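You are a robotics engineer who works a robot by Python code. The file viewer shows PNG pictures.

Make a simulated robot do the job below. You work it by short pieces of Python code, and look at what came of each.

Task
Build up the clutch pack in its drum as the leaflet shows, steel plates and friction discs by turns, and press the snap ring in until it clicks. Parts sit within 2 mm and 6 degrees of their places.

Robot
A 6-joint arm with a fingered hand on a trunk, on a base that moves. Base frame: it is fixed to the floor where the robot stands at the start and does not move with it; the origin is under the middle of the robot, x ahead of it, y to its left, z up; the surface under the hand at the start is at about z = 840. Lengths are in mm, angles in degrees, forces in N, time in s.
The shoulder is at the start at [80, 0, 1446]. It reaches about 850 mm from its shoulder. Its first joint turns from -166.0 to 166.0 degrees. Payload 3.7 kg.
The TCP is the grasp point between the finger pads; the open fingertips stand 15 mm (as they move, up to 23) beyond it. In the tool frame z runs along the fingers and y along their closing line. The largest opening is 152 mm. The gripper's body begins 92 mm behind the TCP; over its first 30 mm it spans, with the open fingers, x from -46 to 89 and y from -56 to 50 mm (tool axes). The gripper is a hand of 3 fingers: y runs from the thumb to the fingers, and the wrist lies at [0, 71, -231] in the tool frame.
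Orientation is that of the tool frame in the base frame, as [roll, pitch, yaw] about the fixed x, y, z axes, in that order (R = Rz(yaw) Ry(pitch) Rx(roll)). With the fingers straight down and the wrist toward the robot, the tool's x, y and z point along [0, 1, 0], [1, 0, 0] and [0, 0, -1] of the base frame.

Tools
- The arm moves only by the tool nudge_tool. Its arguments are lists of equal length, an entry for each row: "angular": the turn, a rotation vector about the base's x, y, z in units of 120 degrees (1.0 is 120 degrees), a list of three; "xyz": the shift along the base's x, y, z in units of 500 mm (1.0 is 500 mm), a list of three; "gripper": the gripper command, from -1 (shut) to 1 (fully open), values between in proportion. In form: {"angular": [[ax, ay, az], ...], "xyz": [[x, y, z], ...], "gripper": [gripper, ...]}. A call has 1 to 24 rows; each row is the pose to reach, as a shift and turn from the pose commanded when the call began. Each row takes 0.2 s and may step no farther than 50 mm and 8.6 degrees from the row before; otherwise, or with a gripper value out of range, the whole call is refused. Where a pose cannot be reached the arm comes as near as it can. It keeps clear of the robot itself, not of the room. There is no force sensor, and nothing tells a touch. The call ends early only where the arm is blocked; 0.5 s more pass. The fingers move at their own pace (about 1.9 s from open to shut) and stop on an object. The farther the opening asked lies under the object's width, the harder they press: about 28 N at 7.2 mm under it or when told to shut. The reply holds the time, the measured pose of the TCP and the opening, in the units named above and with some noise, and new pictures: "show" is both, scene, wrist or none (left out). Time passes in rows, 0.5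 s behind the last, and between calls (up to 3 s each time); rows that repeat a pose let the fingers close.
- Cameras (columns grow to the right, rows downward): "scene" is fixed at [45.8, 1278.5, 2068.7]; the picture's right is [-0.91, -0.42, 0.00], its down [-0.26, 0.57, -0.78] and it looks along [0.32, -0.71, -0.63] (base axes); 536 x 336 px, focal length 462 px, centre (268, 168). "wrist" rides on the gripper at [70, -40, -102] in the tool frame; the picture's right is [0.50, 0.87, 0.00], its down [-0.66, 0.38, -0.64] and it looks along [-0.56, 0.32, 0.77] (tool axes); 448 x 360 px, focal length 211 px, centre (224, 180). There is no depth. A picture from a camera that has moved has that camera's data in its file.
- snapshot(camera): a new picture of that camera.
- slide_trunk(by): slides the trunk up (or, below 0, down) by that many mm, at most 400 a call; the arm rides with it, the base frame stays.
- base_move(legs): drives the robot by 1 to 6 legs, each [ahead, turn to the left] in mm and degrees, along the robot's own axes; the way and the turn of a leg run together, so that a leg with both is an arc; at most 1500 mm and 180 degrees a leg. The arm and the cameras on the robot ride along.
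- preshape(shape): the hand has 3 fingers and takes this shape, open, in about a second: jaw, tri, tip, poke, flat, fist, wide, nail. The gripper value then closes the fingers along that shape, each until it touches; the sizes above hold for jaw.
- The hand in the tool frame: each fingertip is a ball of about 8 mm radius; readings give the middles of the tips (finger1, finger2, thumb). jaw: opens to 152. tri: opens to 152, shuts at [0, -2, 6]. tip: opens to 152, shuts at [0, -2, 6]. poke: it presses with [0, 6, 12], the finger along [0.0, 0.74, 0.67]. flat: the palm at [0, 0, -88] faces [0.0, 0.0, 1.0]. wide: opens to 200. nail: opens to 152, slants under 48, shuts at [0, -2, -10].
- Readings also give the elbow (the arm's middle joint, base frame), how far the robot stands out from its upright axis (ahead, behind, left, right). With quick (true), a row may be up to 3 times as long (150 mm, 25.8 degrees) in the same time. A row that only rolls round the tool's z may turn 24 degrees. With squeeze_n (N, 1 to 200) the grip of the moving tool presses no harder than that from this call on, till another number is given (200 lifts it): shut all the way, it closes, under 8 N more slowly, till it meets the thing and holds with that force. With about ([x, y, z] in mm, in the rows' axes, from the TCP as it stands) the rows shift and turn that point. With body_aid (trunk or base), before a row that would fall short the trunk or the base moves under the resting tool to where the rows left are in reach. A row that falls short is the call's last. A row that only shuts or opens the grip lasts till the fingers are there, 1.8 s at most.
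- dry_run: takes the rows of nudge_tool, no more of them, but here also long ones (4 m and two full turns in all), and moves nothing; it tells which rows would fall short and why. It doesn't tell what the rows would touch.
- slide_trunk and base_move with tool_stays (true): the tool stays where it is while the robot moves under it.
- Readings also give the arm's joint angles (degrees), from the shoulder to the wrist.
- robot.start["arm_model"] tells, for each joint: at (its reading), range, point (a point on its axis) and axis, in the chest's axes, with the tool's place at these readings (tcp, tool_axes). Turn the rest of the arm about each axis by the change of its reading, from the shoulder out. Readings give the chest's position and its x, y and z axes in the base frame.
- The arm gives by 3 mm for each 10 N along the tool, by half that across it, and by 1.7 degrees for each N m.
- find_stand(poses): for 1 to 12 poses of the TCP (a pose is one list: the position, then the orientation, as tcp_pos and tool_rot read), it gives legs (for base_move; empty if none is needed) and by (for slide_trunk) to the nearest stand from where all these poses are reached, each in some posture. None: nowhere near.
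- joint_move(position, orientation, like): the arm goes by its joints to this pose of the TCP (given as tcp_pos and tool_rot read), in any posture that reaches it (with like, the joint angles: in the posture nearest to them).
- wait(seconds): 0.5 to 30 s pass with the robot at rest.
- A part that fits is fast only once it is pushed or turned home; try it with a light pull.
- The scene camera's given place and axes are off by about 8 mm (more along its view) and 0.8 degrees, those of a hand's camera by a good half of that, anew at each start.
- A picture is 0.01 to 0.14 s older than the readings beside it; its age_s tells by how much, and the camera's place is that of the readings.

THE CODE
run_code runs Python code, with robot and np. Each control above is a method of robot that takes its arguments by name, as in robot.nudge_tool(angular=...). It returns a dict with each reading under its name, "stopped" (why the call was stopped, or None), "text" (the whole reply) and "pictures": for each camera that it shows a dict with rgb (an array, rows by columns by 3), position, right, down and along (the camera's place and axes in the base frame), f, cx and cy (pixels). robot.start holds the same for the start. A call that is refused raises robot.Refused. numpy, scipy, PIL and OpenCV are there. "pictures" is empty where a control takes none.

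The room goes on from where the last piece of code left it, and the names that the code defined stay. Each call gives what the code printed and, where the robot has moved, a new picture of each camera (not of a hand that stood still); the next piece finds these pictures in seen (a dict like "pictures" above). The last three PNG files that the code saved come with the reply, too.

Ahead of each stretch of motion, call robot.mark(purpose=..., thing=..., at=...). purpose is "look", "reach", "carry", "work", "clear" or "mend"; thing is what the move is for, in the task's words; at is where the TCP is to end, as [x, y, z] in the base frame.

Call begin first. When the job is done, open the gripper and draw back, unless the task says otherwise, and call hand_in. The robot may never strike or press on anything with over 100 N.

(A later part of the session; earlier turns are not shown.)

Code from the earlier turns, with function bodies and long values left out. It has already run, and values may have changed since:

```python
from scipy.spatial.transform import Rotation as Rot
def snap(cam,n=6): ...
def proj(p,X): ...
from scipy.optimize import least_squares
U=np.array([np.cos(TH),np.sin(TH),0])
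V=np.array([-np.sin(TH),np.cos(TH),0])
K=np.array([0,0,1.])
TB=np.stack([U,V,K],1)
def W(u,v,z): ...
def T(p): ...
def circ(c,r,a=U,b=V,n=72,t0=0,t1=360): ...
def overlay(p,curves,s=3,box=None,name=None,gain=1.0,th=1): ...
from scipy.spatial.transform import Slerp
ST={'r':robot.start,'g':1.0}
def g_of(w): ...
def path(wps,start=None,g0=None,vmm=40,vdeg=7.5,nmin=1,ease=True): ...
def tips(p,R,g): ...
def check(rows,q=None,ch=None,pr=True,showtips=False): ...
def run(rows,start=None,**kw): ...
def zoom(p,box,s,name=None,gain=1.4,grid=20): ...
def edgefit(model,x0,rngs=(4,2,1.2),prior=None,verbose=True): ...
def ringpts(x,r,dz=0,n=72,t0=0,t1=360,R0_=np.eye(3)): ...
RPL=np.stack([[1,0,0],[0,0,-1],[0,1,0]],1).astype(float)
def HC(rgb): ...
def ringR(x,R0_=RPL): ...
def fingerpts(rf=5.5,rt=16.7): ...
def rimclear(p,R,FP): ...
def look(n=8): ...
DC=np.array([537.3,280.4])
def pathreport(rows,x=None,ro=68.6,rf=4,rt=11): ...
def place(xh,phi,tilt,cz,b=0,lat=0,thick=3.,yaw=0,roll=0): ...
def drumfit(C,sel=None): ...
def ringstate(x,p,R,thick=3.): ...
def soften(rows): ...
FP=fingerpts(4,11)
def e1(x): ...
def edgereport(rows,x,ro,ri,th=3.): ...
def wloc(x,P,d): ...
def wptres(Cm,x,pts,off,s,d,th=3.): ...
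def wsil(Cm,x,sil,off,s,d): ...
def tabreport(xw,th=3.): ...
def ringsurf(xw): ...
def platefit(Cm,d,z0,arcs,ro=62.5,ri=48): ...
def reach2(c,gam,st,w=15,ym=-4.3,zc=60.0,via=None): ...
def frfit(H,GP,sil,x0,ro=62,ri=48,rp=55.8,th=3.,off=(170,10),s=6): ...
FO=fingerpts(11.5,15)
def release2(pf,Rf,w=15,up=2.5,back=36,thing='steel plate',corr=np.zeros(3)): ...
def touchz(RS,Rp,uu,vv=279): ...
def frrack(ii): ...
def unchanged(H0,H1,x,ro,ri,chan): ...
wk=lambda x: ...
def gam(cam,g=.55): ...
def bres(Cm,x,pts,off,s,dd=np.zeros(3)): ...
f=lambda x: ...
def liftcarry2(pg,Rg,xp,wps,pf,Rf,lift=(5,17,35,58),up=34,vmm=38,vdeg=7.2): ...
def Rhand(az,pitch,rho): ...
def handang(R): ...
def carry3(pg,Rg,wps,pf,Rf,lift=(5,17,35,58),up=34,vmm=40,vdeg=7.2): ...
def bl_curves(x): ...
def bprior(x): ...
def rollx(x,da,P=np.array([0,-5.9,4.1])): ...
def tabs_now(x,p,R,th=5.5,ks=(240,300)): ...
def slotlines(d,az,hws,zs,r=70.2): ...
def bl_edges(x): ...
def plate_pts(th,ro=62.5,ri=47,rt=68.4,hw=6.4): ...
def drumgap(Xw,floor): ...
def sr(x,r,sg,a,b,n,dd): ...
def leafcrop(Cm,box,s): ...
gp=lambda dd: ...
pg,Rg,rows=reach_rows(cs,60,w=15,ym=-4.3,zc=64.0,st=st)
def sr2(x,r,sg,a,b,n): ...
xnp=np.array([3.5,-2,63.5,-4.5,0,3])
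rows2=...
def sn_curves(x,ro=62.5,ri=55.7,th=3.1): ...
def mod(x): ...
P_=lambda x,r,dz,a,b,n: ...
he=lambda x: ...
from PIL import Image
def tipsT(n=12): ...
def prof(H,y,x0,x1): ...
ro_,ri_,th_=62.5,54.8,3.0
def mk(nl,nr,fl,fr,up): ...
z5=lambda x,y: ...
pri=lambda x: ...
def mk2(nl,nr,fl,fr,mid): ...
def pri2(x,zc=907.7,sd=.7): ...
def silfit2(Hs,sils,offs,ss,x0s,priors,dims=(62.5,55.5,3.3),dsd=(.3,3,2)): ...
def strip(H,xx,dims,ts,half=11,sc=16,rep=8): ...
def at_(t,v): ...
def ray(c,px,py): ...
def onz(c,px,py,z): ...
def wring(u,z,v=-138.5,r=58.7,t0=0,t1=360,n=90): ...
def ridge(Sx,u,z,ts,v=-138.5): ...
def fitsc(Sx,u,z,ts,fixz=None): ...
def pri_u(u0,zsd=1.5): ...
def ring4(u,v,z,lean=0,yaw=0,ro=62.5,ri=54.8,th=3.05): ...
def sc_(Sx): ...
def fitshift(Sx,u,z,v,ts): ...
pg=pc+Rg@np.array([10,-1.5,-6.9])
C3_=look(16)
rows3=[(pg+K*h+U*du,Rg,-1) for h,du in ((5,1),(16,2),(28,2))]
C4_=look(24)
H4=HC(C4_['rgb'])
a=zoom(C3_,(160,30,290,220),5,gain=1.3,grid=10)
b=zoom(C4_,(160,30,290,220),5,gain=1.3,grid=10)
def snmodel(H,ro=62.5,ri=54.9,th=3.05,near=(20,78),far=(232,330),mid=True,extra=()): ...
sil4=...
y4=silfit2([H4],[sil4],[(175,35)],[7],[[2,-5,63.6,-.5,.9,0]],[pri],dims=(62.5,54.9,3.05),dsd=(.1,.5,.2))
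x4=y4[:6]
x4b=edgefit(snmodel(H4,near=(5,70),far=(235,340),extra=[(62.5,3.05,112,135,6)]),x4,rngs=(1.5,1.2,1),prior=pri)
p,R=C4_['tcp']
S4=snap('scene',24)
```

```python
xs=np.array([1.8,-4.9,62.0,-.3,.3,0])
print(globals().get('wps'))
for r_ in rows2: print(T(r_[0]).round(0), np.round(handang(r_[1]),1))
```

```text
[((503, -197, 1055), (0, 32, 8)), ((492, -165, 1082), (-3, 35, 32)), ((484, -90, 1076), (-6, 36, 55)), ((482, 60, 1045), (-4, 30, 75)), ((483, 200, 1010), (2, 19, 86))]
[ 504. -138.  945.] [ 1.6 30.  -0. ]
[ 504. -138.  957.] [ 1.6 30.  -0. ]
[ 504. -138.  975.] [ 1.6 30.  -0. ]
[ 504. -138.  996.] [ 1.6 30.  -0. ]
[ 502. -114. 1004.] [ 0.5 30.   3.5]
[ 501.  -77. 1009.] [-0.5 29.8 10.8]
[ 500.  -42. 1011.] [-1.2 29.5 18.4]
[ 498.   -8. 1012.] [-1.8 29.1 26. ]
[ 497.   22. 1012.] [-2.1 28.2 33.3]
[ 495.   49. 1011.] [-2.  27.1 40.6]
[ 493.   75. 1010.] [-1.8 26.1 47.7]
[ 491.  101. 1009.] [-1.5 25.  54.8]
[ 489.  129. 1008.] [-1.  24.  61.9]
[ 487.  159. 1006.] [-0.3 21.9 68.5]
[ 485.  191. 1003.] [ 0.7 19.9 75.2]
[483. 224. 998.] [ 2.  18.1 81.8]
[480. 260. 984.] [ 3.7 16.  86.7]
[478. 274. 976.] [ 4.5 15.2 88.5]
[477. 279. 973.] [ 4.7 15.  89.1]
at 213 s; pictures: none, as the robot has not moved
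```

```python
for tilt in (19.5,17,15,13):
    cz=907.9+1.0+62.5*np.sin(np.radians(tilt))+1.5*np.cos(np.radians(tilt))
    pf_,Rf_=place(xs,181.6,tilt,cz,1.5)
    yv,zv=Rf_[:,1],Rf_[:,2]
    print(tilt,round(cz,1),T(pf_).round(1),handang(Rf_),'rim closed',rimclear(pf_,Rf_,FP).round(1),'open',rimclear(pf_-yv*2.5,Rf_,FO).round(1),'back',min(rimclear(pf_-yv*(2.5+3*s_)-zv*26*s_,Rf_,FO) for s_ in np.linspace(0,1,8)).round(1),'lowest finger z',T(pf_+FO@Rf_.T)[:,2].min().round(1))
pf_,Rf_=place(xnp,181.6,19.5,931.5,1.5); print('old',T(pf_).round(1),handang(Rf_),rimclear(pf_,Rf_,FP).round(1),rimclear(pf_-Rf_[:,1]*2.5,Rf_,FO).round(1))
```

```text
19.5 931.2 [479.1 280.6 948.4] [ 1.6 19.2 89.7] rim closed 9.9 open 11.1 back 11.1 lowest finger z 925.2
17 928.6 [478.4 280.6 943.2] [ 1.6 16.7 89.7] rim closed 4.4 open 5.5 back 5.5 lowest finger z 919.3
15 926.5 [477.9 280.6 939. ] [ 1.6 14.7 89.7] rim closed -0.1 open 1.1 back 1.1 lowest finger z 913.5
13 924.4 [477.6 280.6 934.7] [ 1.6 12.7 89.7] rim closed -4.5 open -4.1 back -4.1 lowest finger z 907.8
old [477.4 278.9 947.4] [ 4.7 15.  89.1] 8.2 9.3
at 213 s; pictures: none, as the robot has not moved
```

```python
TILT=18.5; CZ=907.9+1.0+62.5*np.sin(np.radians(TILT))+1.5*np.cos(np.radians(TILT))
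pf,Rf=place(xs,181.6,TILT,CZ,1.5)
p0_=ST['cmd'][0]
first=[(p0_+K*12,Rg,-1),(p0_+K*30,Rg,-1)]
wp=[(W(*p),Rhand(*a),-1) for p,a in (((496,-8,1012),(-1.8,29.1,26)),((489,129,1008),(-1,24.5,62)),((483,224,998),(1,20,82)))]+[(pf+K*26,Rf,-1)]
rows4=first+soften(path(wp,start=first[-1][:2],g0=-1,vmm=38,vdeg=7.0))
pathreport(rows4,xs,ro=62.5)
```

```text
[ 495. -140.  978.] [108.   4. 106. -16. -45. -94.] 0.0  ring {'rings': 1000000000, 'box': 0, 'drum': 352} fingers {'rings': 1000000000, 'box': 69, 'drum': 332}
[ 495. -140.  996.] [108.   5. 109. -15. -48. -95.] 0.0  ring {'rings': 1000000000, 'box': 17, 'drum': 352} fingers {'rings': 1000000000, 'box': 87, 'drum': 335}
[ 495. -114. 1000.] [103.   3. 112. -21. -47. -93.] 0.0  ring {'rings': 1000000000, 'box': 22, 'drum': 331} fingers {'rings': 1000000000, 'box': 90, 'drum': 313}
[ 496.  -73. 1007.] [ 96.  -0. 115. -31. -45. -89.] 0.0  ring {'rings': 1000000000, 'box': 29, 'drum': 293} fingers {'rings': 1000000000, 'box': 96, 'drum': 278}
[ 496.  -36. 1011.] [ 88.  -3. 117. -42. -44. -85.] 0.0  ring {'rings': 1000000000, 'box': 36, 'drum': 256} fingers {'rings': 1000000000, 'box': 100, 'drum': 243}
[ 496.   -2. 1012.] [ 81.  -5. 117. -53. -43. -81.] 0.0  ring {'rings': 1000000000, 'box': 41, 'drum': 222} fingers {'rings': 1000000000, 'box': 101, 'drum': 211}
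[ 495.   27. 1012.] [ 76.  -6. 116. -62. -41. -77.] 0.0  ring {'rings': 1000000000, 'box': 45, 'drum': 190} fingers {'rings': 1000000000, 'box': 100, 'drum': 185}
[ 494.   53. 1011.] [ 71.  -7. 115. -71. -40. -74.] 0.0  ring {'rings': 1000000000, 'box': 49, 'drum': 162} fingers {'rings': 1000000000, 'box': 100, 'drum': 161}
[ 492.   78. 1010.] [ 67.  -8. 113. -79. -38. -71.] 0.0  ring {'rings': 1000000000, 'box': 54, 'drum': 136} fingers {'rings': 1000000000, 'box': 98, 'drum': 141}
[ 491.  103. 1009.] [ 63.  -8. 111. -87. -37. -69.] 0.0  ring {'rings': 1000000000, 'box': 59, 'drum': 112} fingers {'rings': 1000000000, 'box': 97, 'drum': 121}
[ 489.  131. 1008.] [ 58.  -8. 109. -95. -37. -68.] 0.0  ring {'rings': 1000000000, 'box': 63, 'drum': 88} fingers {'rings': 1000000000, 'box': 98, 'drum': 102}
[ 487.  162. 1006.] [  54.   -8.  106. -103.  -38.  -65.] 0.0  ring {'rings': 1000000000, 'box': 69, 'drum': 69} fingers {'rings': 1000000000, 'box': 103, 'drum': 85}
[ 485.  194. 1003.] [  49.   -7.  103. -111.  -39.  -64.] 0.0  ring {'rings': 1000000000, 'box': 80, 'drum': 53} fingers {'rings': 1000000000, 'box': 113, 'drum': 71}
[483. 227. 997.] [  44.   -5.   98. -117.  -40.  -63.] 0.0  ring {'rings': 1000000000, 'box': 99, 'drum': 42} fingers {'rings': 1000000000, 'box': 127, 'drum': 61}
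[480. 262. 982.] [  39.   -2.   91. -123.  -44.  -62.] 0.0  ring {'rings': 1000000000, 'box': 117, 'drum': 28} fingers {'rings': 1000000000, 'box': 141, 'drum': 43}
[479. 276. 975.] [  38.   -1.   88. -125.  -46.  -61.] 0.0  ring {'rings': 1000000000, 'box': 125, 'drum': 21} fingers {'rings': 1000000000, 'box': 147, 'drum': 36}
[479. 281. 972.] [  37.   -1.   86. -126.  -46.  -61.] 0.0  ring {'rings': 1000000000, 'box': 128, 'drum': 19} fingers {'rings': 1000000000, 'box': 150, 'drum': 33}
at 213 s; pictures: none, as the robot has not moved
```

```python
robot.mark(purpose='carry',thing='snap ring',at=pf.tolist())
r=run(rows4,start=ST['cmd'])
print(ST['r']['fingertips'])
C5_=look(24); H5=HC(C5_['rgb'])
a=zoom(C5_,(160,20,400,260),4,gain=1.3,grid=20)
Image.fromarray(a).save('/tmp/b.png')
overlay(H5,sn_curves(xs,62.5,54.9,3.05),6,(170,25,290,205),'/tmp/a.png',gain=1.2);
```

```text
t 217.1 stopped None uvz [478.4 284.1 972.4] rot [-108.0, 0.3, -111.0] w 1.5 q [36.1, 0.0, 0.0, 85.7, -125.2, -47.7, -61.1] chest [3.5, 5.4, 1372.5]
[[5.2, 2.6, 5.2], [-5.3, 3.7, 3.4], [0.1, -10.1, 6.4]]
at 217 s; pictures: scene, wrist, b.png, a.png
```

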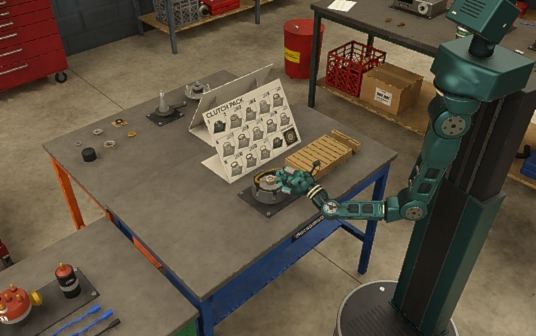

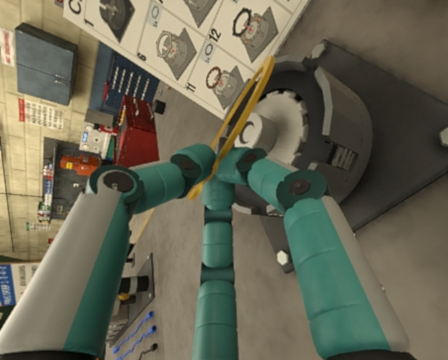

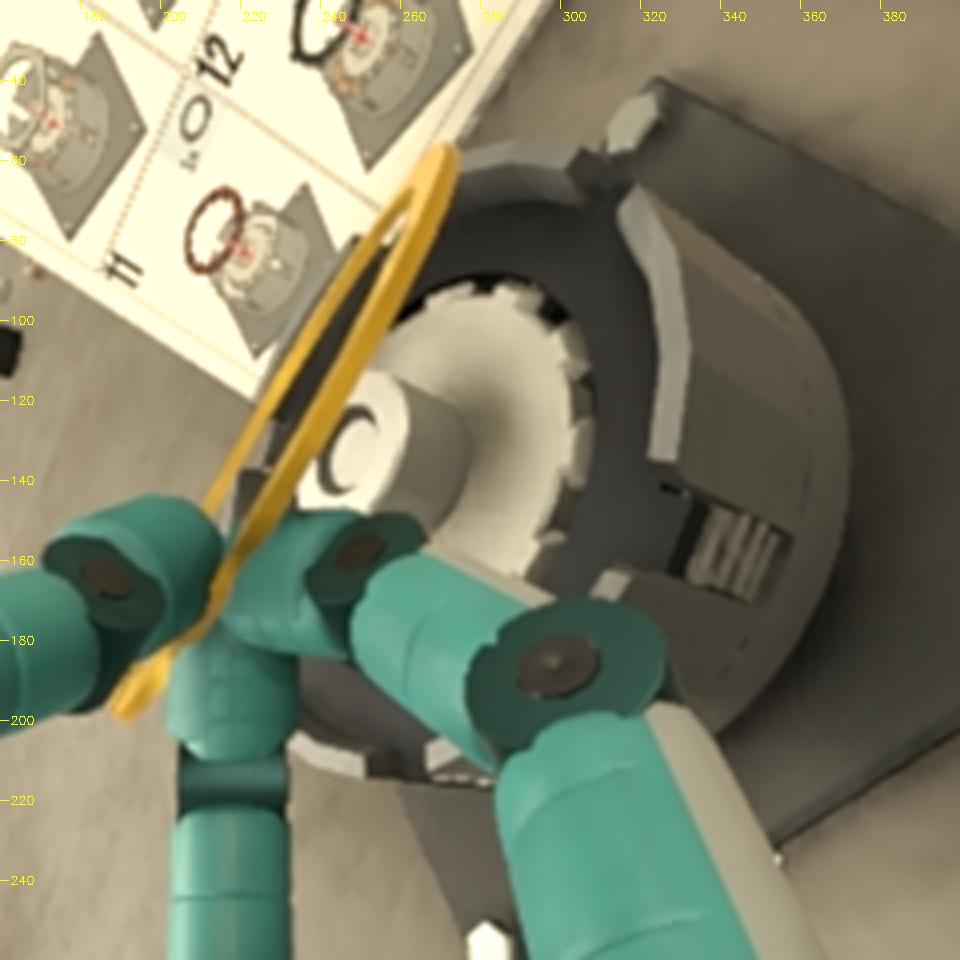

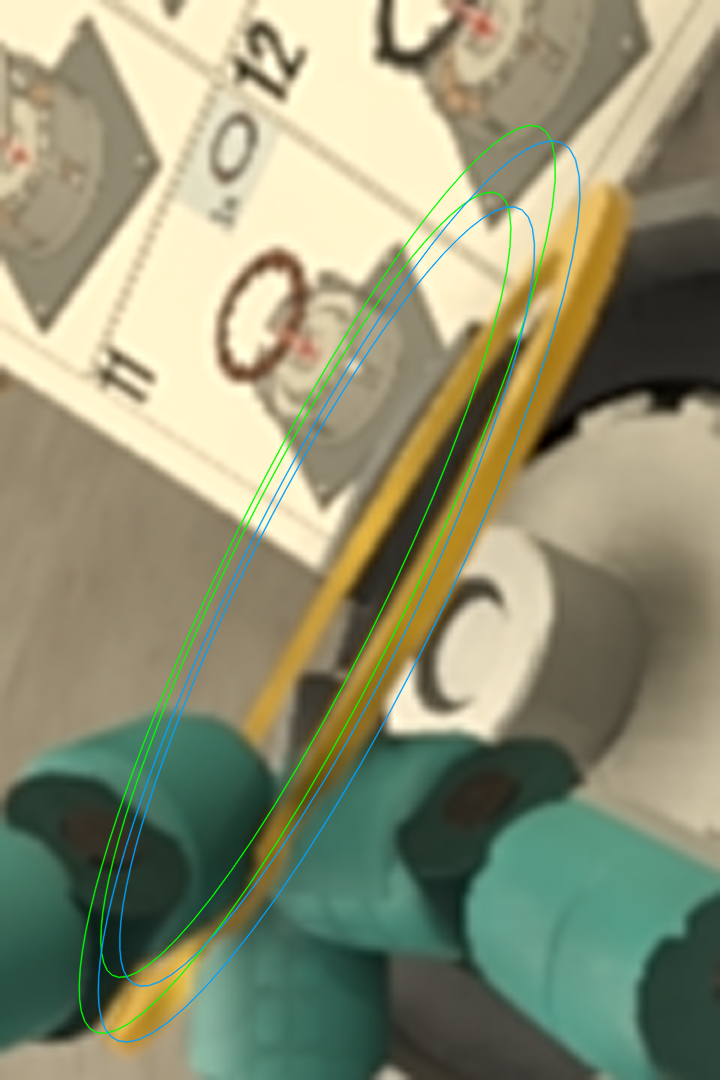

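```python
zoom(C5_,(180,45,285,205),7,'/tmp/b.png',gain=1.1,grid=10)
z6=lambda x,y:(170+x/6,25+y/6)
sil5=[(ri_,0,-30,95,*z6(*q)) for q in [(548,300),(510,370),(463,470),(420,555),(372,645),(325,735)]]+\
     [(ro_,th_,-30,95,*z6(*q)) for q in [(628,235),(600,310),(562,385),(522,470),(470,560),(415,655),(360,750)]]+\
     [(ro_,0,200,360,*z6(*q)) for q in [(246,725),(290,645),(335,560),(410,440),(475,338),(530,255),(575,200)]]+\
     [(ri_,th_,200,385,*z6(*q)) for q in [(265,750),(312,665),(360,585),(432,470),(490,375)]]+\
     [(ro_,th_,95,200,*z6(*q)) for q in [(180,1005),(150,1040),(125,1052)]]+[(ro_,0,120,200,*z6(104,1022)),(ro_,0,-60,30,*z6(603,184))]
y5=silfit2([H5],[sil5],[(0,0)],[1],[[1.8,3,62,-8,.3,0]],[pri],dims=(62.5,54.9,3.05),dsd=(.1,.3,.1)); x5=y5[:6]
x5b=edgefit(snmodel(H5,near=(10,70),far=(250,335),extra=[(62.5,3.05,118,150,8)]),x5,rngs=(1.5,1.2,1),prior=pri)
overlay(H5,sn_curves(x5b,62.5,54.9,3.05),7,(180,45,285,205),'/tmp/a.png',gain=1.1);
d=drumfit(C5_); print('d',d.round(2))
pt=C5_['tcp'][0]-(U*d[0]+V*d[1]+K*d[2]); print('true',T(pt).round(1),'cmd',T(ST['cmd'][0]).round(1))
for x in (x5,x5b): 
    ringstate(x,pt,C5_['tcp'][1])
    for tp in np.array([[5.2,3.1,4.8],[-5.2,3.4,4.2],[0.3,-10,6.6]]):
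        l=ringR(x).T@(tp-x[:3]); print('  tip r',np.hypot(*l[:2]).round(1),'dz',(l[2]-1.5).round(1))
```

```text
[ 1.09  3.67 61.06 -9.69  0.62  0.  ] sd [0.36 0.22 0.77 0.16 0.16 0.01]
dims [62.5  54.83  3.45] [0.1  0.31 0.18] rms 0.66
fit [ 2.58  3.49 60.36 -9.73  0.61 -0.  ] sd [0.42 0.15 0.49 0.07 0.09 0.01] n [19, 19, 19, 21, 9, 9] mad 0.27
d [ 0.19 -0.3  -1.21]
true [478.1 284.7 973.4] cmd [478.8 280.6 972.3]
centre [ -3.    4.5 949.6] tilt 27.7 toward 1.9 y az 181.2
  tip r 55.7 dz 7.5
  tip r 56.5 dz 7.7
  tip r 56.0 dz -5.8
centre [ -3.6   3.  950. ] tilt 27.8 toward 1.9 y az 181.2
  tip r 54.9 dz 7.5
  tip r 55.9 dz 7.8
  tip r 55.3 dz -5.7
at 217 s; pictures: b.png, a.png
```

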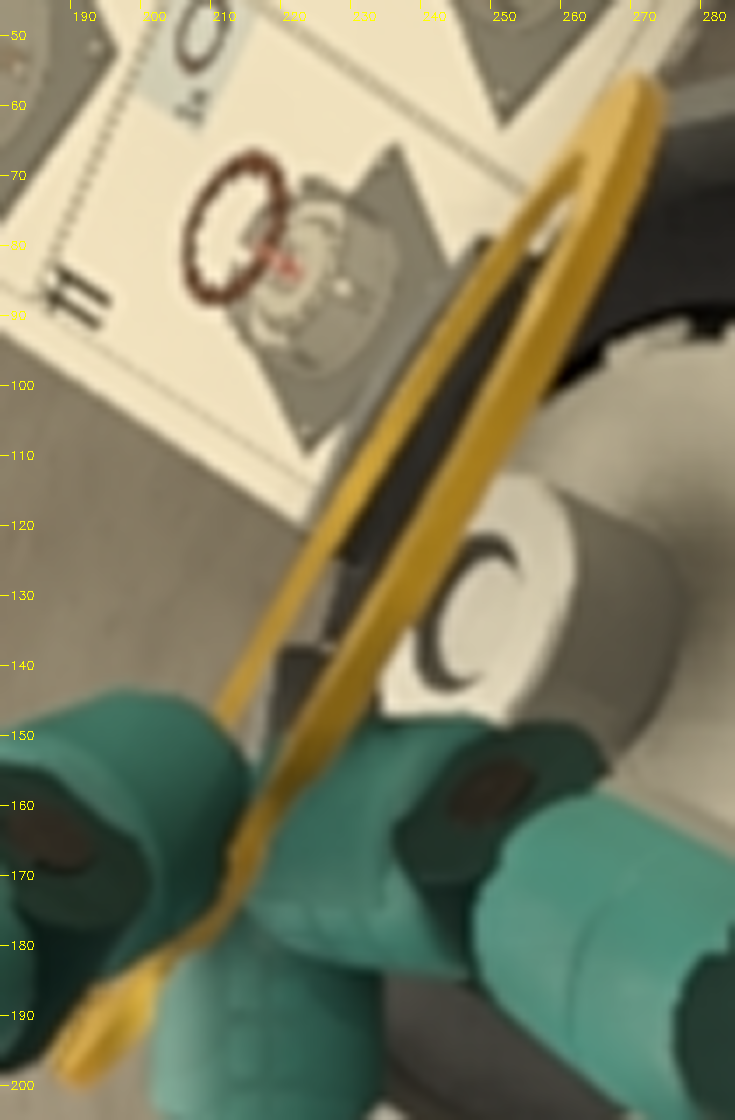

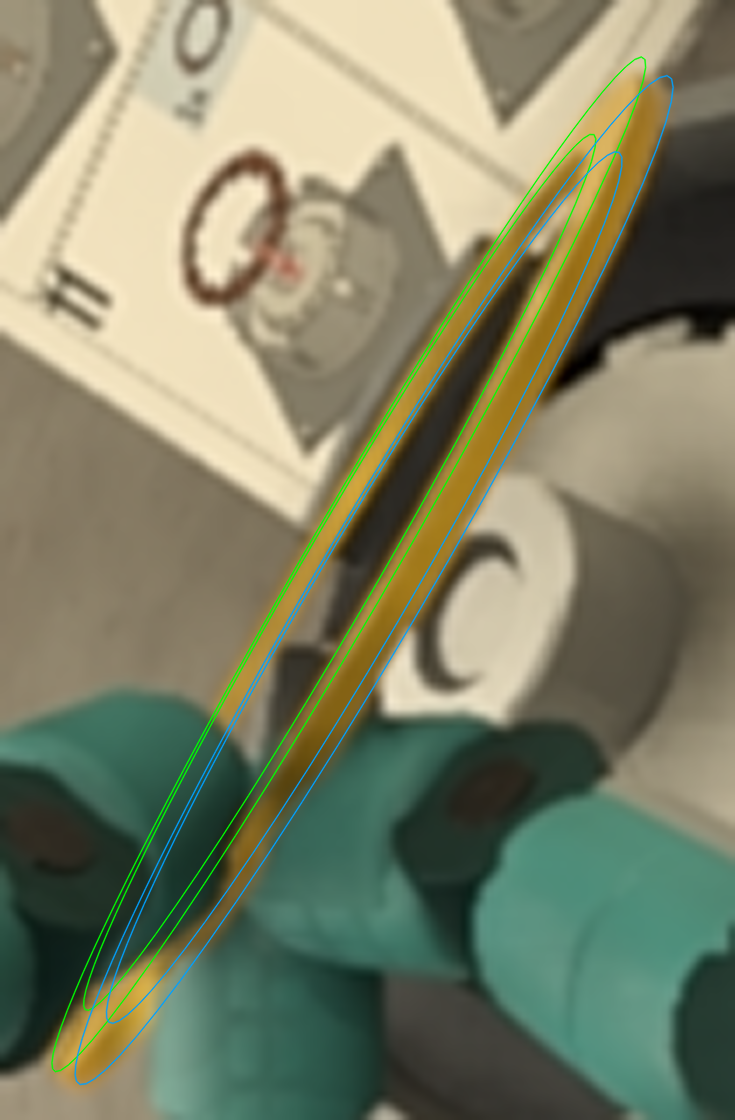

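```python
xh=np.array([1.3,3.6,61.3,-9.7,.6,0]); PV=np.array([0,-3.2,5.5])
def sag(x,th):
    Rx=Rot.from_rotvec([th-x[3],0,0],degrees=True).as_matrix(); y=np.array(x,float); y[:3]=PV+Rx@(x[:3]-PV); y[3]=th; return y
def landed(th,tilt,rfar=60.8,gapz=0.):
    t=np.radians(tilt); x=sag(xh,th)
    return (x,)+place(x,181.6,tilt,907.9+gapz+62.5*np.sin(t)+1.5*np.cos(t),rfar-62.5*np.cos(t)-1.5*np.sin(t))
xa,pa,Ra=landed(-9.7,25.0); xb,pb,Rb=landed(-4.5,19.8)
st=(pt,C5_['tcp'][1]); sl=Slerp([0,1],Rot.from_matrix([st[1],Ra]))
print('pa',T(pa).round(1),handang(Ra),'pb',T(pb).round(1),handang(Rb),'now',T(pt).round(1),handang(st[1]))
def ringall(x,p,R): return p+np.vstack([ringpts(x,r_,dz,120,R0_=RPL) for r_ in (62.5,54.9) for dz in (0,3.05)])@R.T
dxy=(pt-pa)*[1,1,0]; h0=(pt-pa)[2]
rows5=[(pa+K*h+dxy*(1-s),sl(s).as_matrix(),-1) for h,s in ((h0-2.5,.55),(h0-6,1),(5,1),(0,1))]
for p_,R_,g_ in rows5: print(T(p_).round(1),drumgap(ringall(xh,p_,R_),907.9),rimclear(p_,R_,FP).round(1))
xm,pm,Rm=landed(-7,22.3)
for x_,p_,R_ in ((xm,pm,Rm),(xb,pb,Rb)): print(T(p_).round(1),drumgap(ringall(x_,p_,R_),907.9),rimclear(p_,R_,FP).round(1))
```

```text
pa [483.3 280.2 956.7] [ 1.5 15.3 89.4] pb [479.4 280.1 946.8] [ 1.6 15.3 89.4] now [478.1 284.7 973.4] [ 1.2 18.  89.7]
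[480.9 282.3 970.9] {'wall': 6.4, 'at': 39, 'hub': 12.3, 'pack': 11.7} 31.2
[483.3 280.2 967.4] {'wall': 4.5, 'at': 349, 'hub': 13.0, 'pack': 10.6} 27.4
[483.3 280.2 961.7] {'wall': 3.5, 'at': 325, 'hub': 8.9, 'pack': 5.0} 21.8
[483.3 280.2 956.7] {'wall': 2.3, 'at': 26, 'hub': 8.9, 'pack': -0.0} 16.8
[481.1 280.2 951.6] {'wall': 2.4, 'at': 26, 'hub': 8.9, 'pack': -0.0} 11.6
[479.4 280.1 946.8] {'wall': 2.5, 'at': 26, 'hub': 8.9, 'pack': -0.0} 7.7
at 217 s; pictures: none, as the robot has not moved
```

```python
robot.mark(purpose='carry',thing='snap ring',at=pb.tolist())
r=run(rows5+[(pm,Rm,-1),(pb,Rb,-1)],start=st)
print(ST['r']['fingertips'])
C6_=look(24); H6=HC(C6_['rgb'])
d=drumfit(C6_); pt=C6_['tcp'][0]-(U*d[0]+V*d[1]+K*d[2]); print('d',d.round(2),'true',T(pt).round(1),'want',T(pb).round(1))
zoom(C6_,(160,10,400,250),4,'/tmp/b.png',gain=1.3,grid=20)
overlay(H6,sn_curves(xb,62.5,54.9,3.05),6,(170,25,300,210),'/tmp/a.png',gain=1.3);
```

```text
t 218.6 stopped None uvz [478.7 278.1 946. ] rot [-105.1, 0.6, -110.6] w 1.5 q [37.4, 1.2, 0.0, 75.6, -135.1, -53.8, -48.6] chest [3.5, 5.5, 1372.5]
[[5.2, 2.6, 5.2], [-5.3, 3.7, 3.4], [0.1, -10.1, 6.4]]
d [-0.38 -1.54 -1.4 ] true [478.5 280.  947.1] want [479.4 280.1 946.8]
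at 219 s; pictures: scene, wrist, b.png, a.png
```

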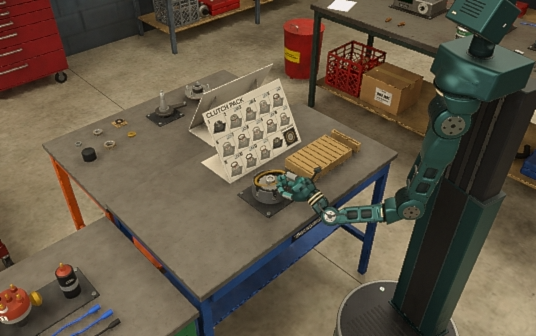

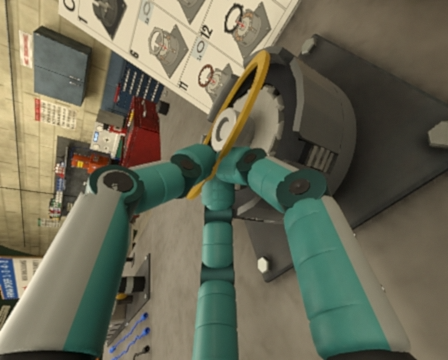

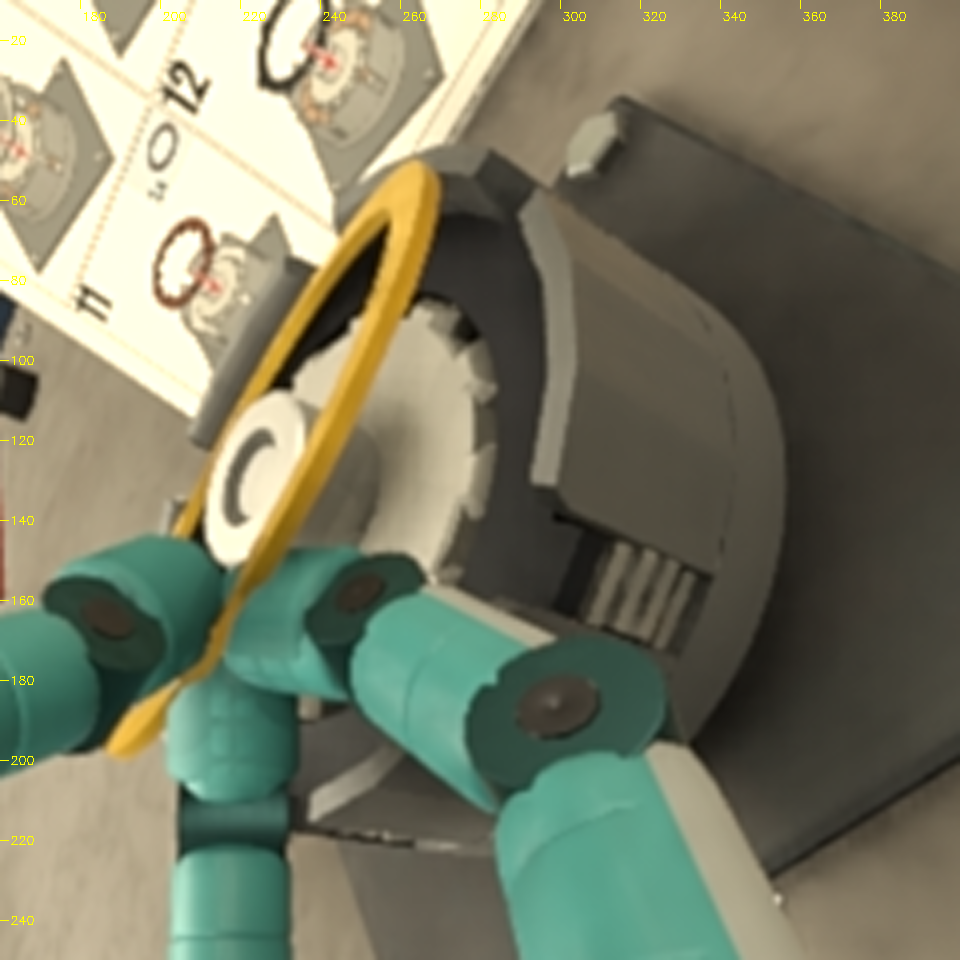

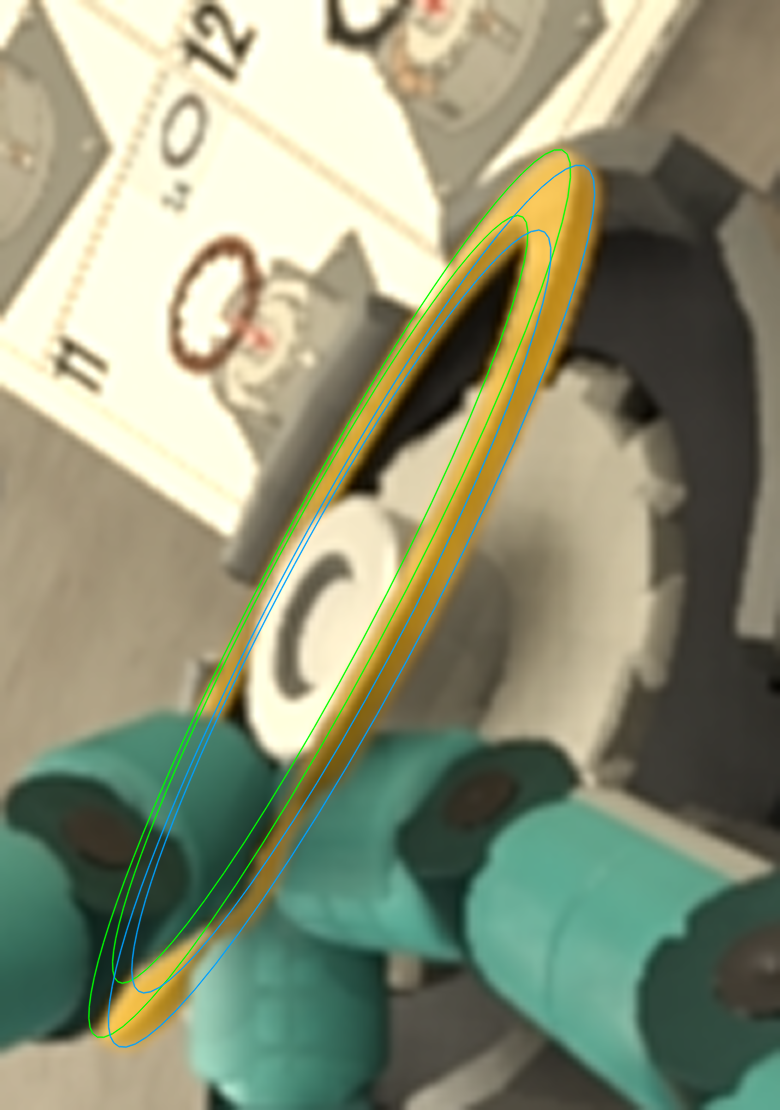

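```python
x6=edgefit(snmodel(H6,near=(10,70),far=(290,345),extra=[(62.5,3.05,118,150,8),(62.5,0,238,250,5),(62.5,3.05,-15,10,8),(62.5,0,-25,-5,8)]),xb,rngs=(1.5,1.2,1),prior=pri)
ringstate(x6,pt,C6_['tcp'][1]); print(drumgap(ringall(x6,pt,C6_['tcp'][1]),907.9))
overlay(H6,sn_curves(x6,62.5,54.9,3.05),6,(170,25,300,210),'/tmp/a.png',gain=1.3);
```

```text
fit [ 1.52 -0.66 62.21 -4.73  0.73  0.  ] sd [0.1  0.11 0.28 0.07 0.1  0.01] n [13, 21, 19, 18, 15, 8, 1, 6, 6] mad 0.24
centre [ 9.0e-01 -0.0e+00  9.3e+02] tilt 19.9 toward 2.3 y az 181.9
{'wall': 2.8, 'at': 315, 'hub': 8.3, 'pack': -0.6}
at 219 s; pictures: a.png
```

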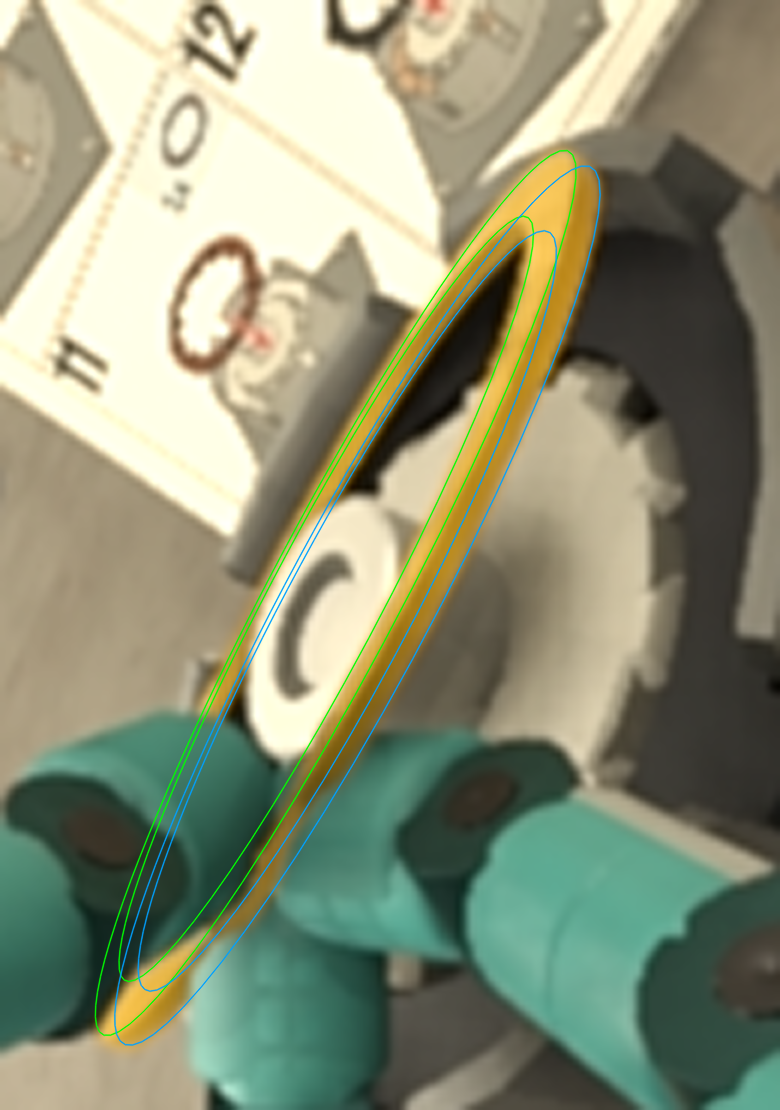

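```python
yv,zv=Rb[:,1],Rb[:,2]
def fpts(w): rr=8+w/2; return fingerpts(rr-2.5,rr-2.5+1.5)
rows6=[]
for w,dn in ((10,-1),(22,0),(35,1),(48,2.5),(61,4),(74,4),(87,3),(98,0)):
    rows6.append((pb-yv*(0.25*w-dn),Rb,g_of(w)))
rows6.append((rows6[-1][0]-yv*6-zv*4,Rb,g_of(98)))
for p_,R_,g_ in rows6:
    w=(g_+1)*76; tp=T(tips(p_,R_,g_))[:2]-[DC[0],DC[1],0]
    print(round(w),T(p_).round(1),'rim',rimclear(p_,R_,fpts(w)).round(1),'if fingers lead 15:',rimclear(p_,R_,fpts(w+15)).round(1),'low',T(p_+fpts(w)@R_.T)[:,2].min().round(1),'tip r',np.hypot(tp[:,0],tp[:,1]).round(1),'z',tp[:,2].round(1))
o=check(rows6,pr=False); print([round(e,1) for q,e in o],o[-1][0].round())
```

```text
10 [480.3 280.1 950.1] rim 9.4 if fingers lead 15: 8.0 low 925.2 tip r [53.8 54.3] z [942.2 942.4]
22 [480.8 280.1 952.1] rim 10.0 if fingers lead 15: 7.8 low 925.5 tip r [55.3 56. ] z [941.1 941.5]
35 [481.4 280.1 954.2] rim 10.3 if fingers lead 15: 7.5 low 925.9 tip r [57.4 58.3] z [940.1 940.6]
48 [481.9 280.1 955.9] rim 9.6 if fingers lead 15: 6.0 low 925.9 tip r [60.  61.1] z [938.6 939.2]
61 [482.4 280.1 957.6] rim 8.2 if fingers lead 15: 4.5 low 925.8 tip r [63.  64.3] z [937.1 937.8]
74 [483.2 280.1 960.7] rim 8.1 if fingers lead 15: 5.1 low 925.7 tip r [66.  67.5] z [937.1 937.8]
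87 [484.3 280.1 964.8] rim 9.7 if fingers lead 15: 7.7 low 926.6 tip r [69.2 70.8] z [938.  938.9]
98 [485.9 280.  970.4] rim 12.5 if fingers lead 15: 12.8 low 929.5 tip r [71.7 73.4] z [940.8 941.8]
98 [483.6 279.9 977.2] rim 21.1 if fingers lead 15: 114.6 low 936.3 tip r [73.5 75. ] z [947.7 948.6]
[np.float64(0.0), np.float64(0.0), np.float64(0.0), np.float64(0.0), np.float64(0.0), np.float64(0.0), np.float64(0.0), np.float64(0.0), np.float64(0.0)] [  38.    0.   84. -130.  -49.  -56.]
at 219 s; pictures: none, as the robot has not moved
```

```python
robot.mark(purpose='clear',thing='snap ring',at=rows6[-1][0].tolist())
r=run(rows6,start=ST['cmd'])
print(ST['r']['fingertips'])
C7_=look(24)
d=drumfit(C7_); pt=C7_['tcp'][0]-(U*d[0]+V*d[1]+K*d[2]); print('d',d.round(2),'true',T(pt).round(1))
zoom(C7_,(200,40,400,240),5,'/tmp/b.png',gain=1.3,grid=20)
S7=snap('scene',16); zoom(sc_(S7),(240,160,305,215),14,'/tmp/a.png',gain=1.2,grid=10);
```

```text
t 220.9 stopped None uvz [483.5 278.1 977.5] rot [-105.3, 0.6, -110.7] w 88.3 q [38.0, 0.1, 0.0, 83.9, -131.0, -48.3, -55.0] chest [3.2, 5.5, 1372.5]
[[46.1, 25.7, 6.5], [-45.2, 26.0, 6.4], [-0.6, -53.4, 5.6]]
d [ 0.38 -1.33 -0.76] true [483.5 279.6 977.6]
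at 221 s; pictures: scene, wrist, b.png, a.png
```

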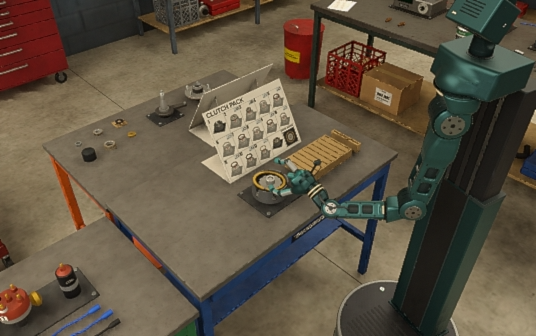

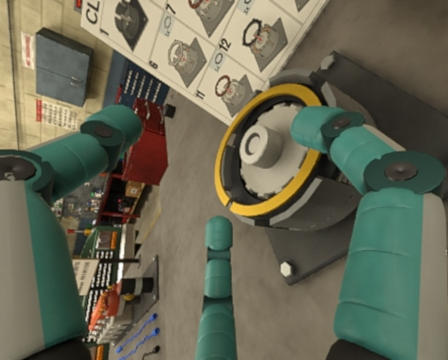

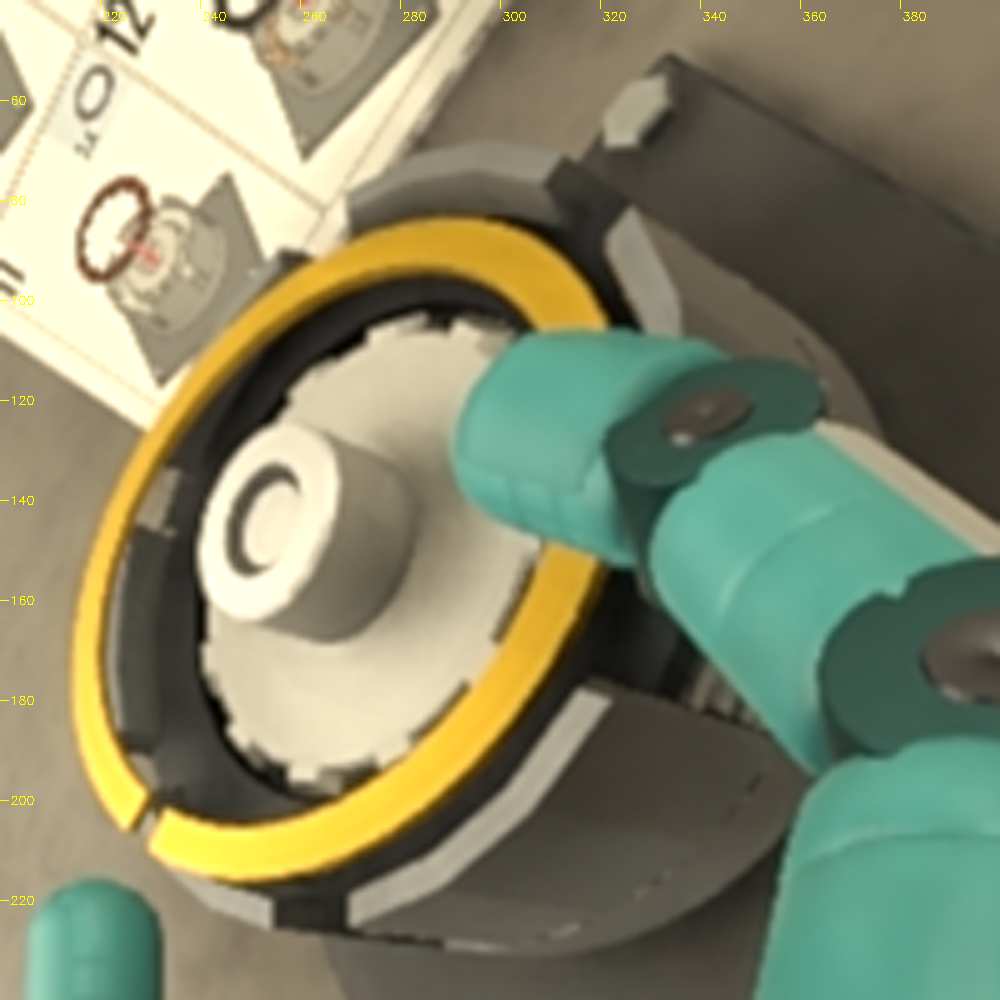

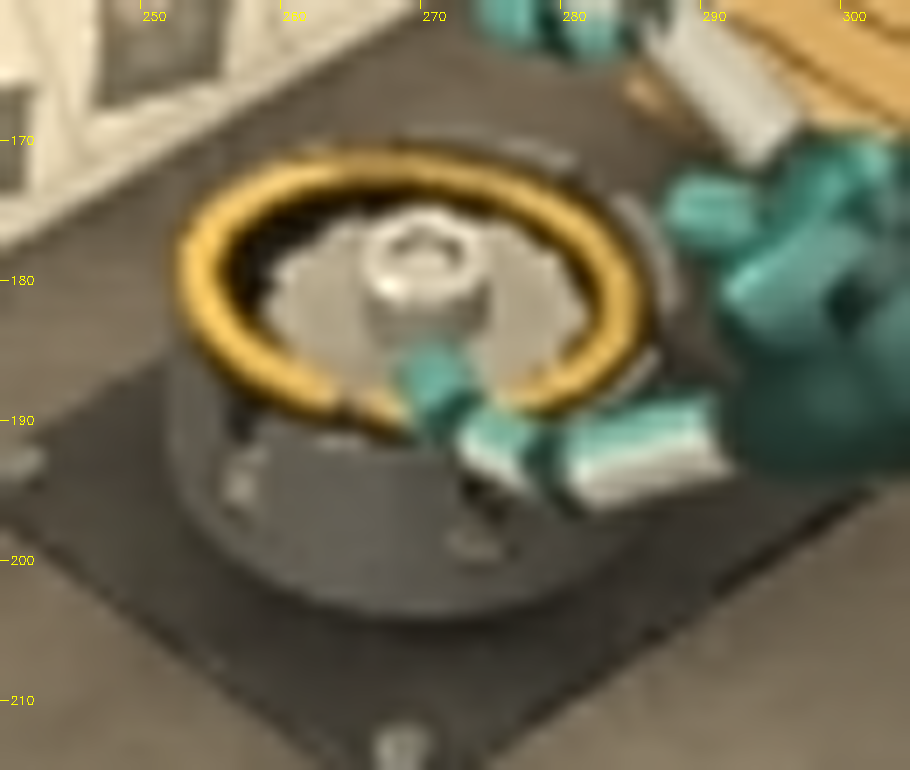

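```python
def wR(x): return TB@Rot.from_rotvec([x[3],x[4],0],degrees=True).as_matrix()
def wpts(x,r,dz,t0=0,t1=360,n=90,d=(0,0,0)):
    """x: offset of the top face's centre from the drum axis (u,v), its z, tilt about u, v; dz<0 goes down"""
    R=wR(x); c=W(DC[0]+x[0]+d[0],DC[1]+x[1]+d[1],x[2]+d[2]); return circ(c+R[:,2]*dz,r,R[:,0],R[:,1],n,t0,t1)
def wcurves(x,d=(0,0,0)): return [(wpts(x,r,dz,d=d),col) for r,dz,col in ((62.5,0,(0,255,0)),(54.9,0,(0,255,0)),(62.5,-3.05,(0,160,255)))]
z5=lambda x,y:np.array([200+x/5,40+y/5])
out_=[z5(*q) for q in [(440,216),(520,232),(580,283),(350,243),(270,292),(190,375),(130,480),(90,580),(72,670),(85,760),(125,828),(170,863),(250,878),(350,850),(450,782),(530,700),(590,600)]]
in_=[z5(*q) for q in [(430,268),(490,283),(530,320),(340,285),(250,350),(170,450),(125,550),(103,660),(115,750),(140,790),(180,815),(250,824),(340,802),(430,730),(500,635),(540,550)]]
def dist2(P,q):
    i=np.clip(np.linalg.norm(P-q,axis=1).argmin(),1,len(P)-2); t=P[i+1]-P[i-1]; t/=np.linalg.norm(t); e=q-P[i]; return t[0]*e[1]-t[1]*e[0]
def f(x):
    Po=proj(C7_,wpts(x,62.5,0,-5,365,600,d)); Pi=proj(C7_,wpts(x,54.9,0,-5,365,600,d))
    return [dist2(Po,q) for q in out_]+[dist2(Pi,q) for q in in_]
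s_=least_squares(f,[3,5,917,4,-2],loss='soft_l1',diff_step=1e-4); x7=s_.x; print(x7.round(2),s_.fun.round(1))
def m7(x): return [(C7_,wpts(x,62.5,0,a,b,int((b-a)/3),d),0,(.6,.5,-.6)) for a,b in ((-80,-20),(0,115),(135,215))]+[(C7_,wpts(x,54.9,0,a,b,int((b-a)/3),d),0,(.6,.5,-.6)) for a,b in ((-75,115),(135,215))]
x7=edgefit(m7,x7,rngs=(1.5,1,1))
overlay(C7_,wcurves(x7,d),5,(200,40,400,240),'/tmp/b.png',gain=1.3)
overlay(sc_(S7),wcurves(x7),14,(240,160,305,215),'/tmp/a.png',gain=1.2)
for t in range(0,360,30):
    q=T(wpts(x7,62.5,-3.05,t,t+1,2)[0])-[DC[0],DC[1],0]; print(t,'r',np.hypot(*q[:2]).round(1),'z bottom',q[2].round(1))
```

```text
[  2.7    3.93 919.72   7.75   2.07] [ 1.2  0.6  0.3  0.7  1.   0.7 -0.3  0.2  1.2  0.8  0.2  0.3  0.3  0.3
  0.7  2.1  2.8 -1.2 -0.9 -0.9 -0.5 -1.  -1.2 -1.4 -0.8  0.1  0.  -0.9
 -1.7 -0.5 -0.9 -1.1 -0.8]
fit [  2.73   2.75 920.02   9.18   2.22] sd [0.2  0.15 0.2  0.15 0.13] n [18, 37, 5, 55, 27] mad 0.32
0 r 65.2 z bottom 914.6
30 r 66.3 z bottom 919.9
60 r 66.2 z bottom 924.4
90 r 65.0 z bottom 927.0
120 r 63.3 z bottom 926.9
150 r 61.6 z bottom 924.1
180 r 59.9 z bottom 919.4
210 r 58.6 z bottom 914.1
240 r 57.9 z bottom 909.6
270 r 58.5 z bottom 907.0
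300 r 60.4 z bottom 907.2
330 r 62.9 z bottom 909.9
at 221 s; pictures: b.png, a.png
```

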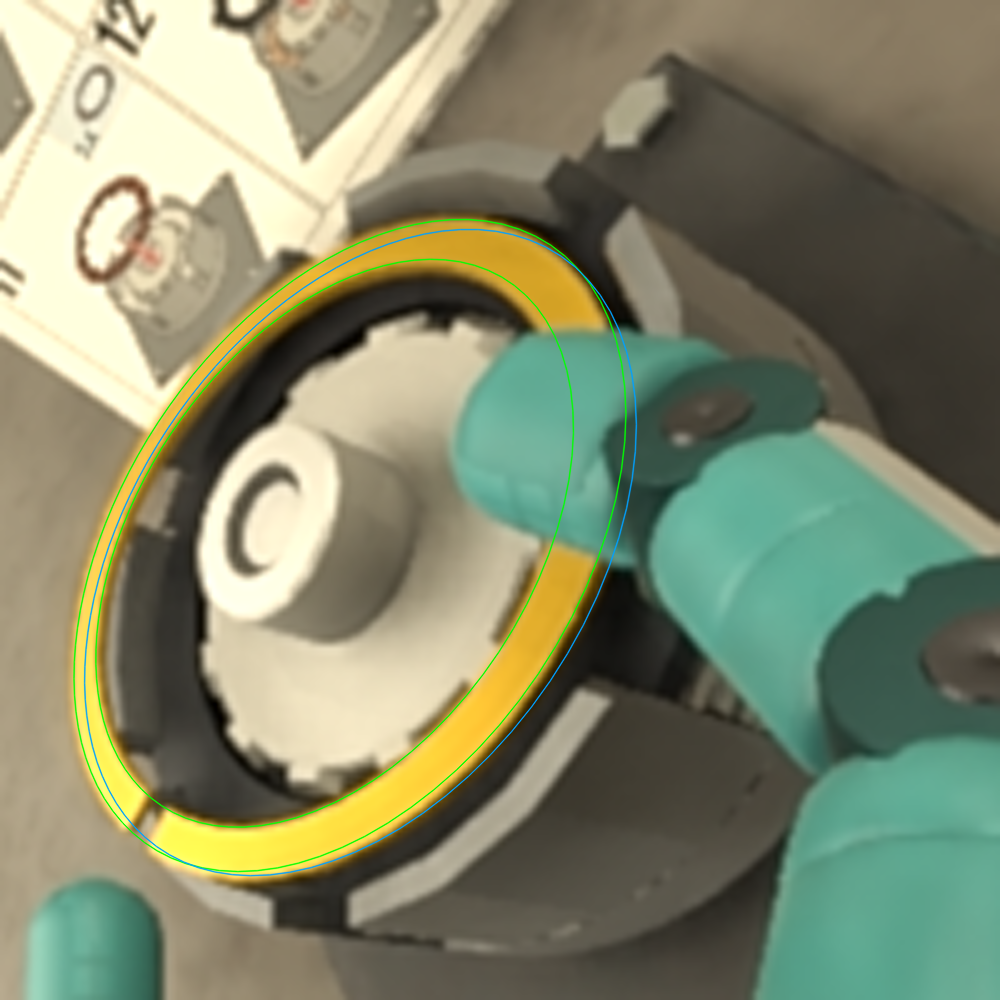

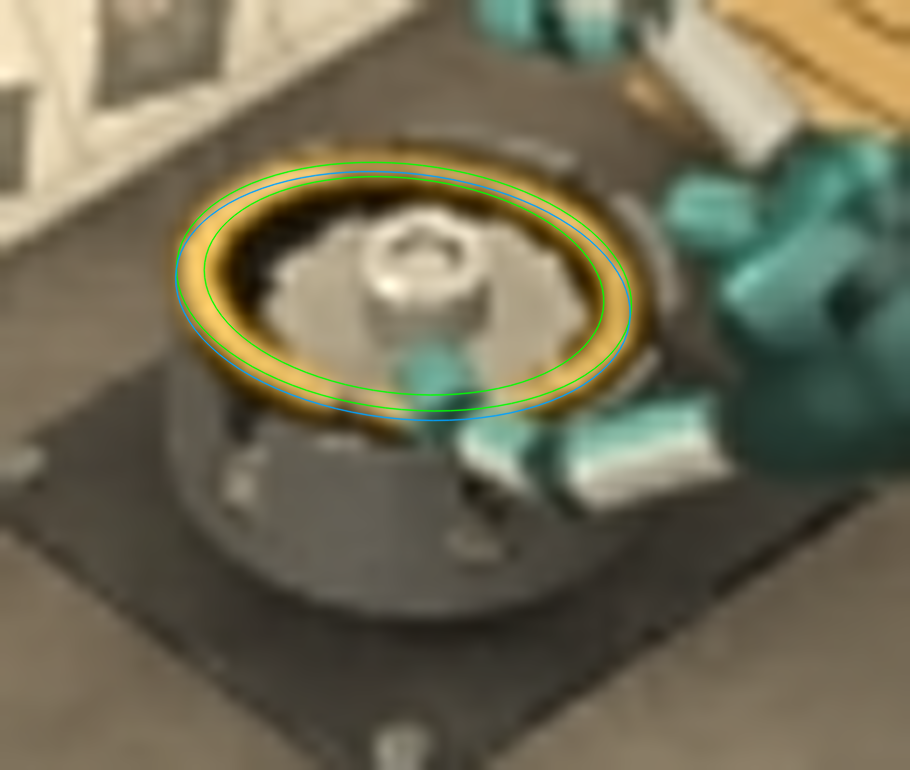

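```python
Cold=C7_
C7_=look(32)
d=drumfit(C7_); print(d.round(2))
zoom(C7_,(200,40,400,240),5,'/tmp/b.png',gain=1.3,grid=20)
S7=snap('scene',32); zoom(sc_(S7),(240,160,305,215),14,'/tmp/a.png',gain=1.2,grid=10);
print(np.abs(np.asarray(C7_['rgb'],float)-Cold['rgb'])[80:220,210:330].max())
```

```text
[ 0.38 -1.33 -0.76]
13.416666666666657
at 221 s; pictures: b.png, a.png
```

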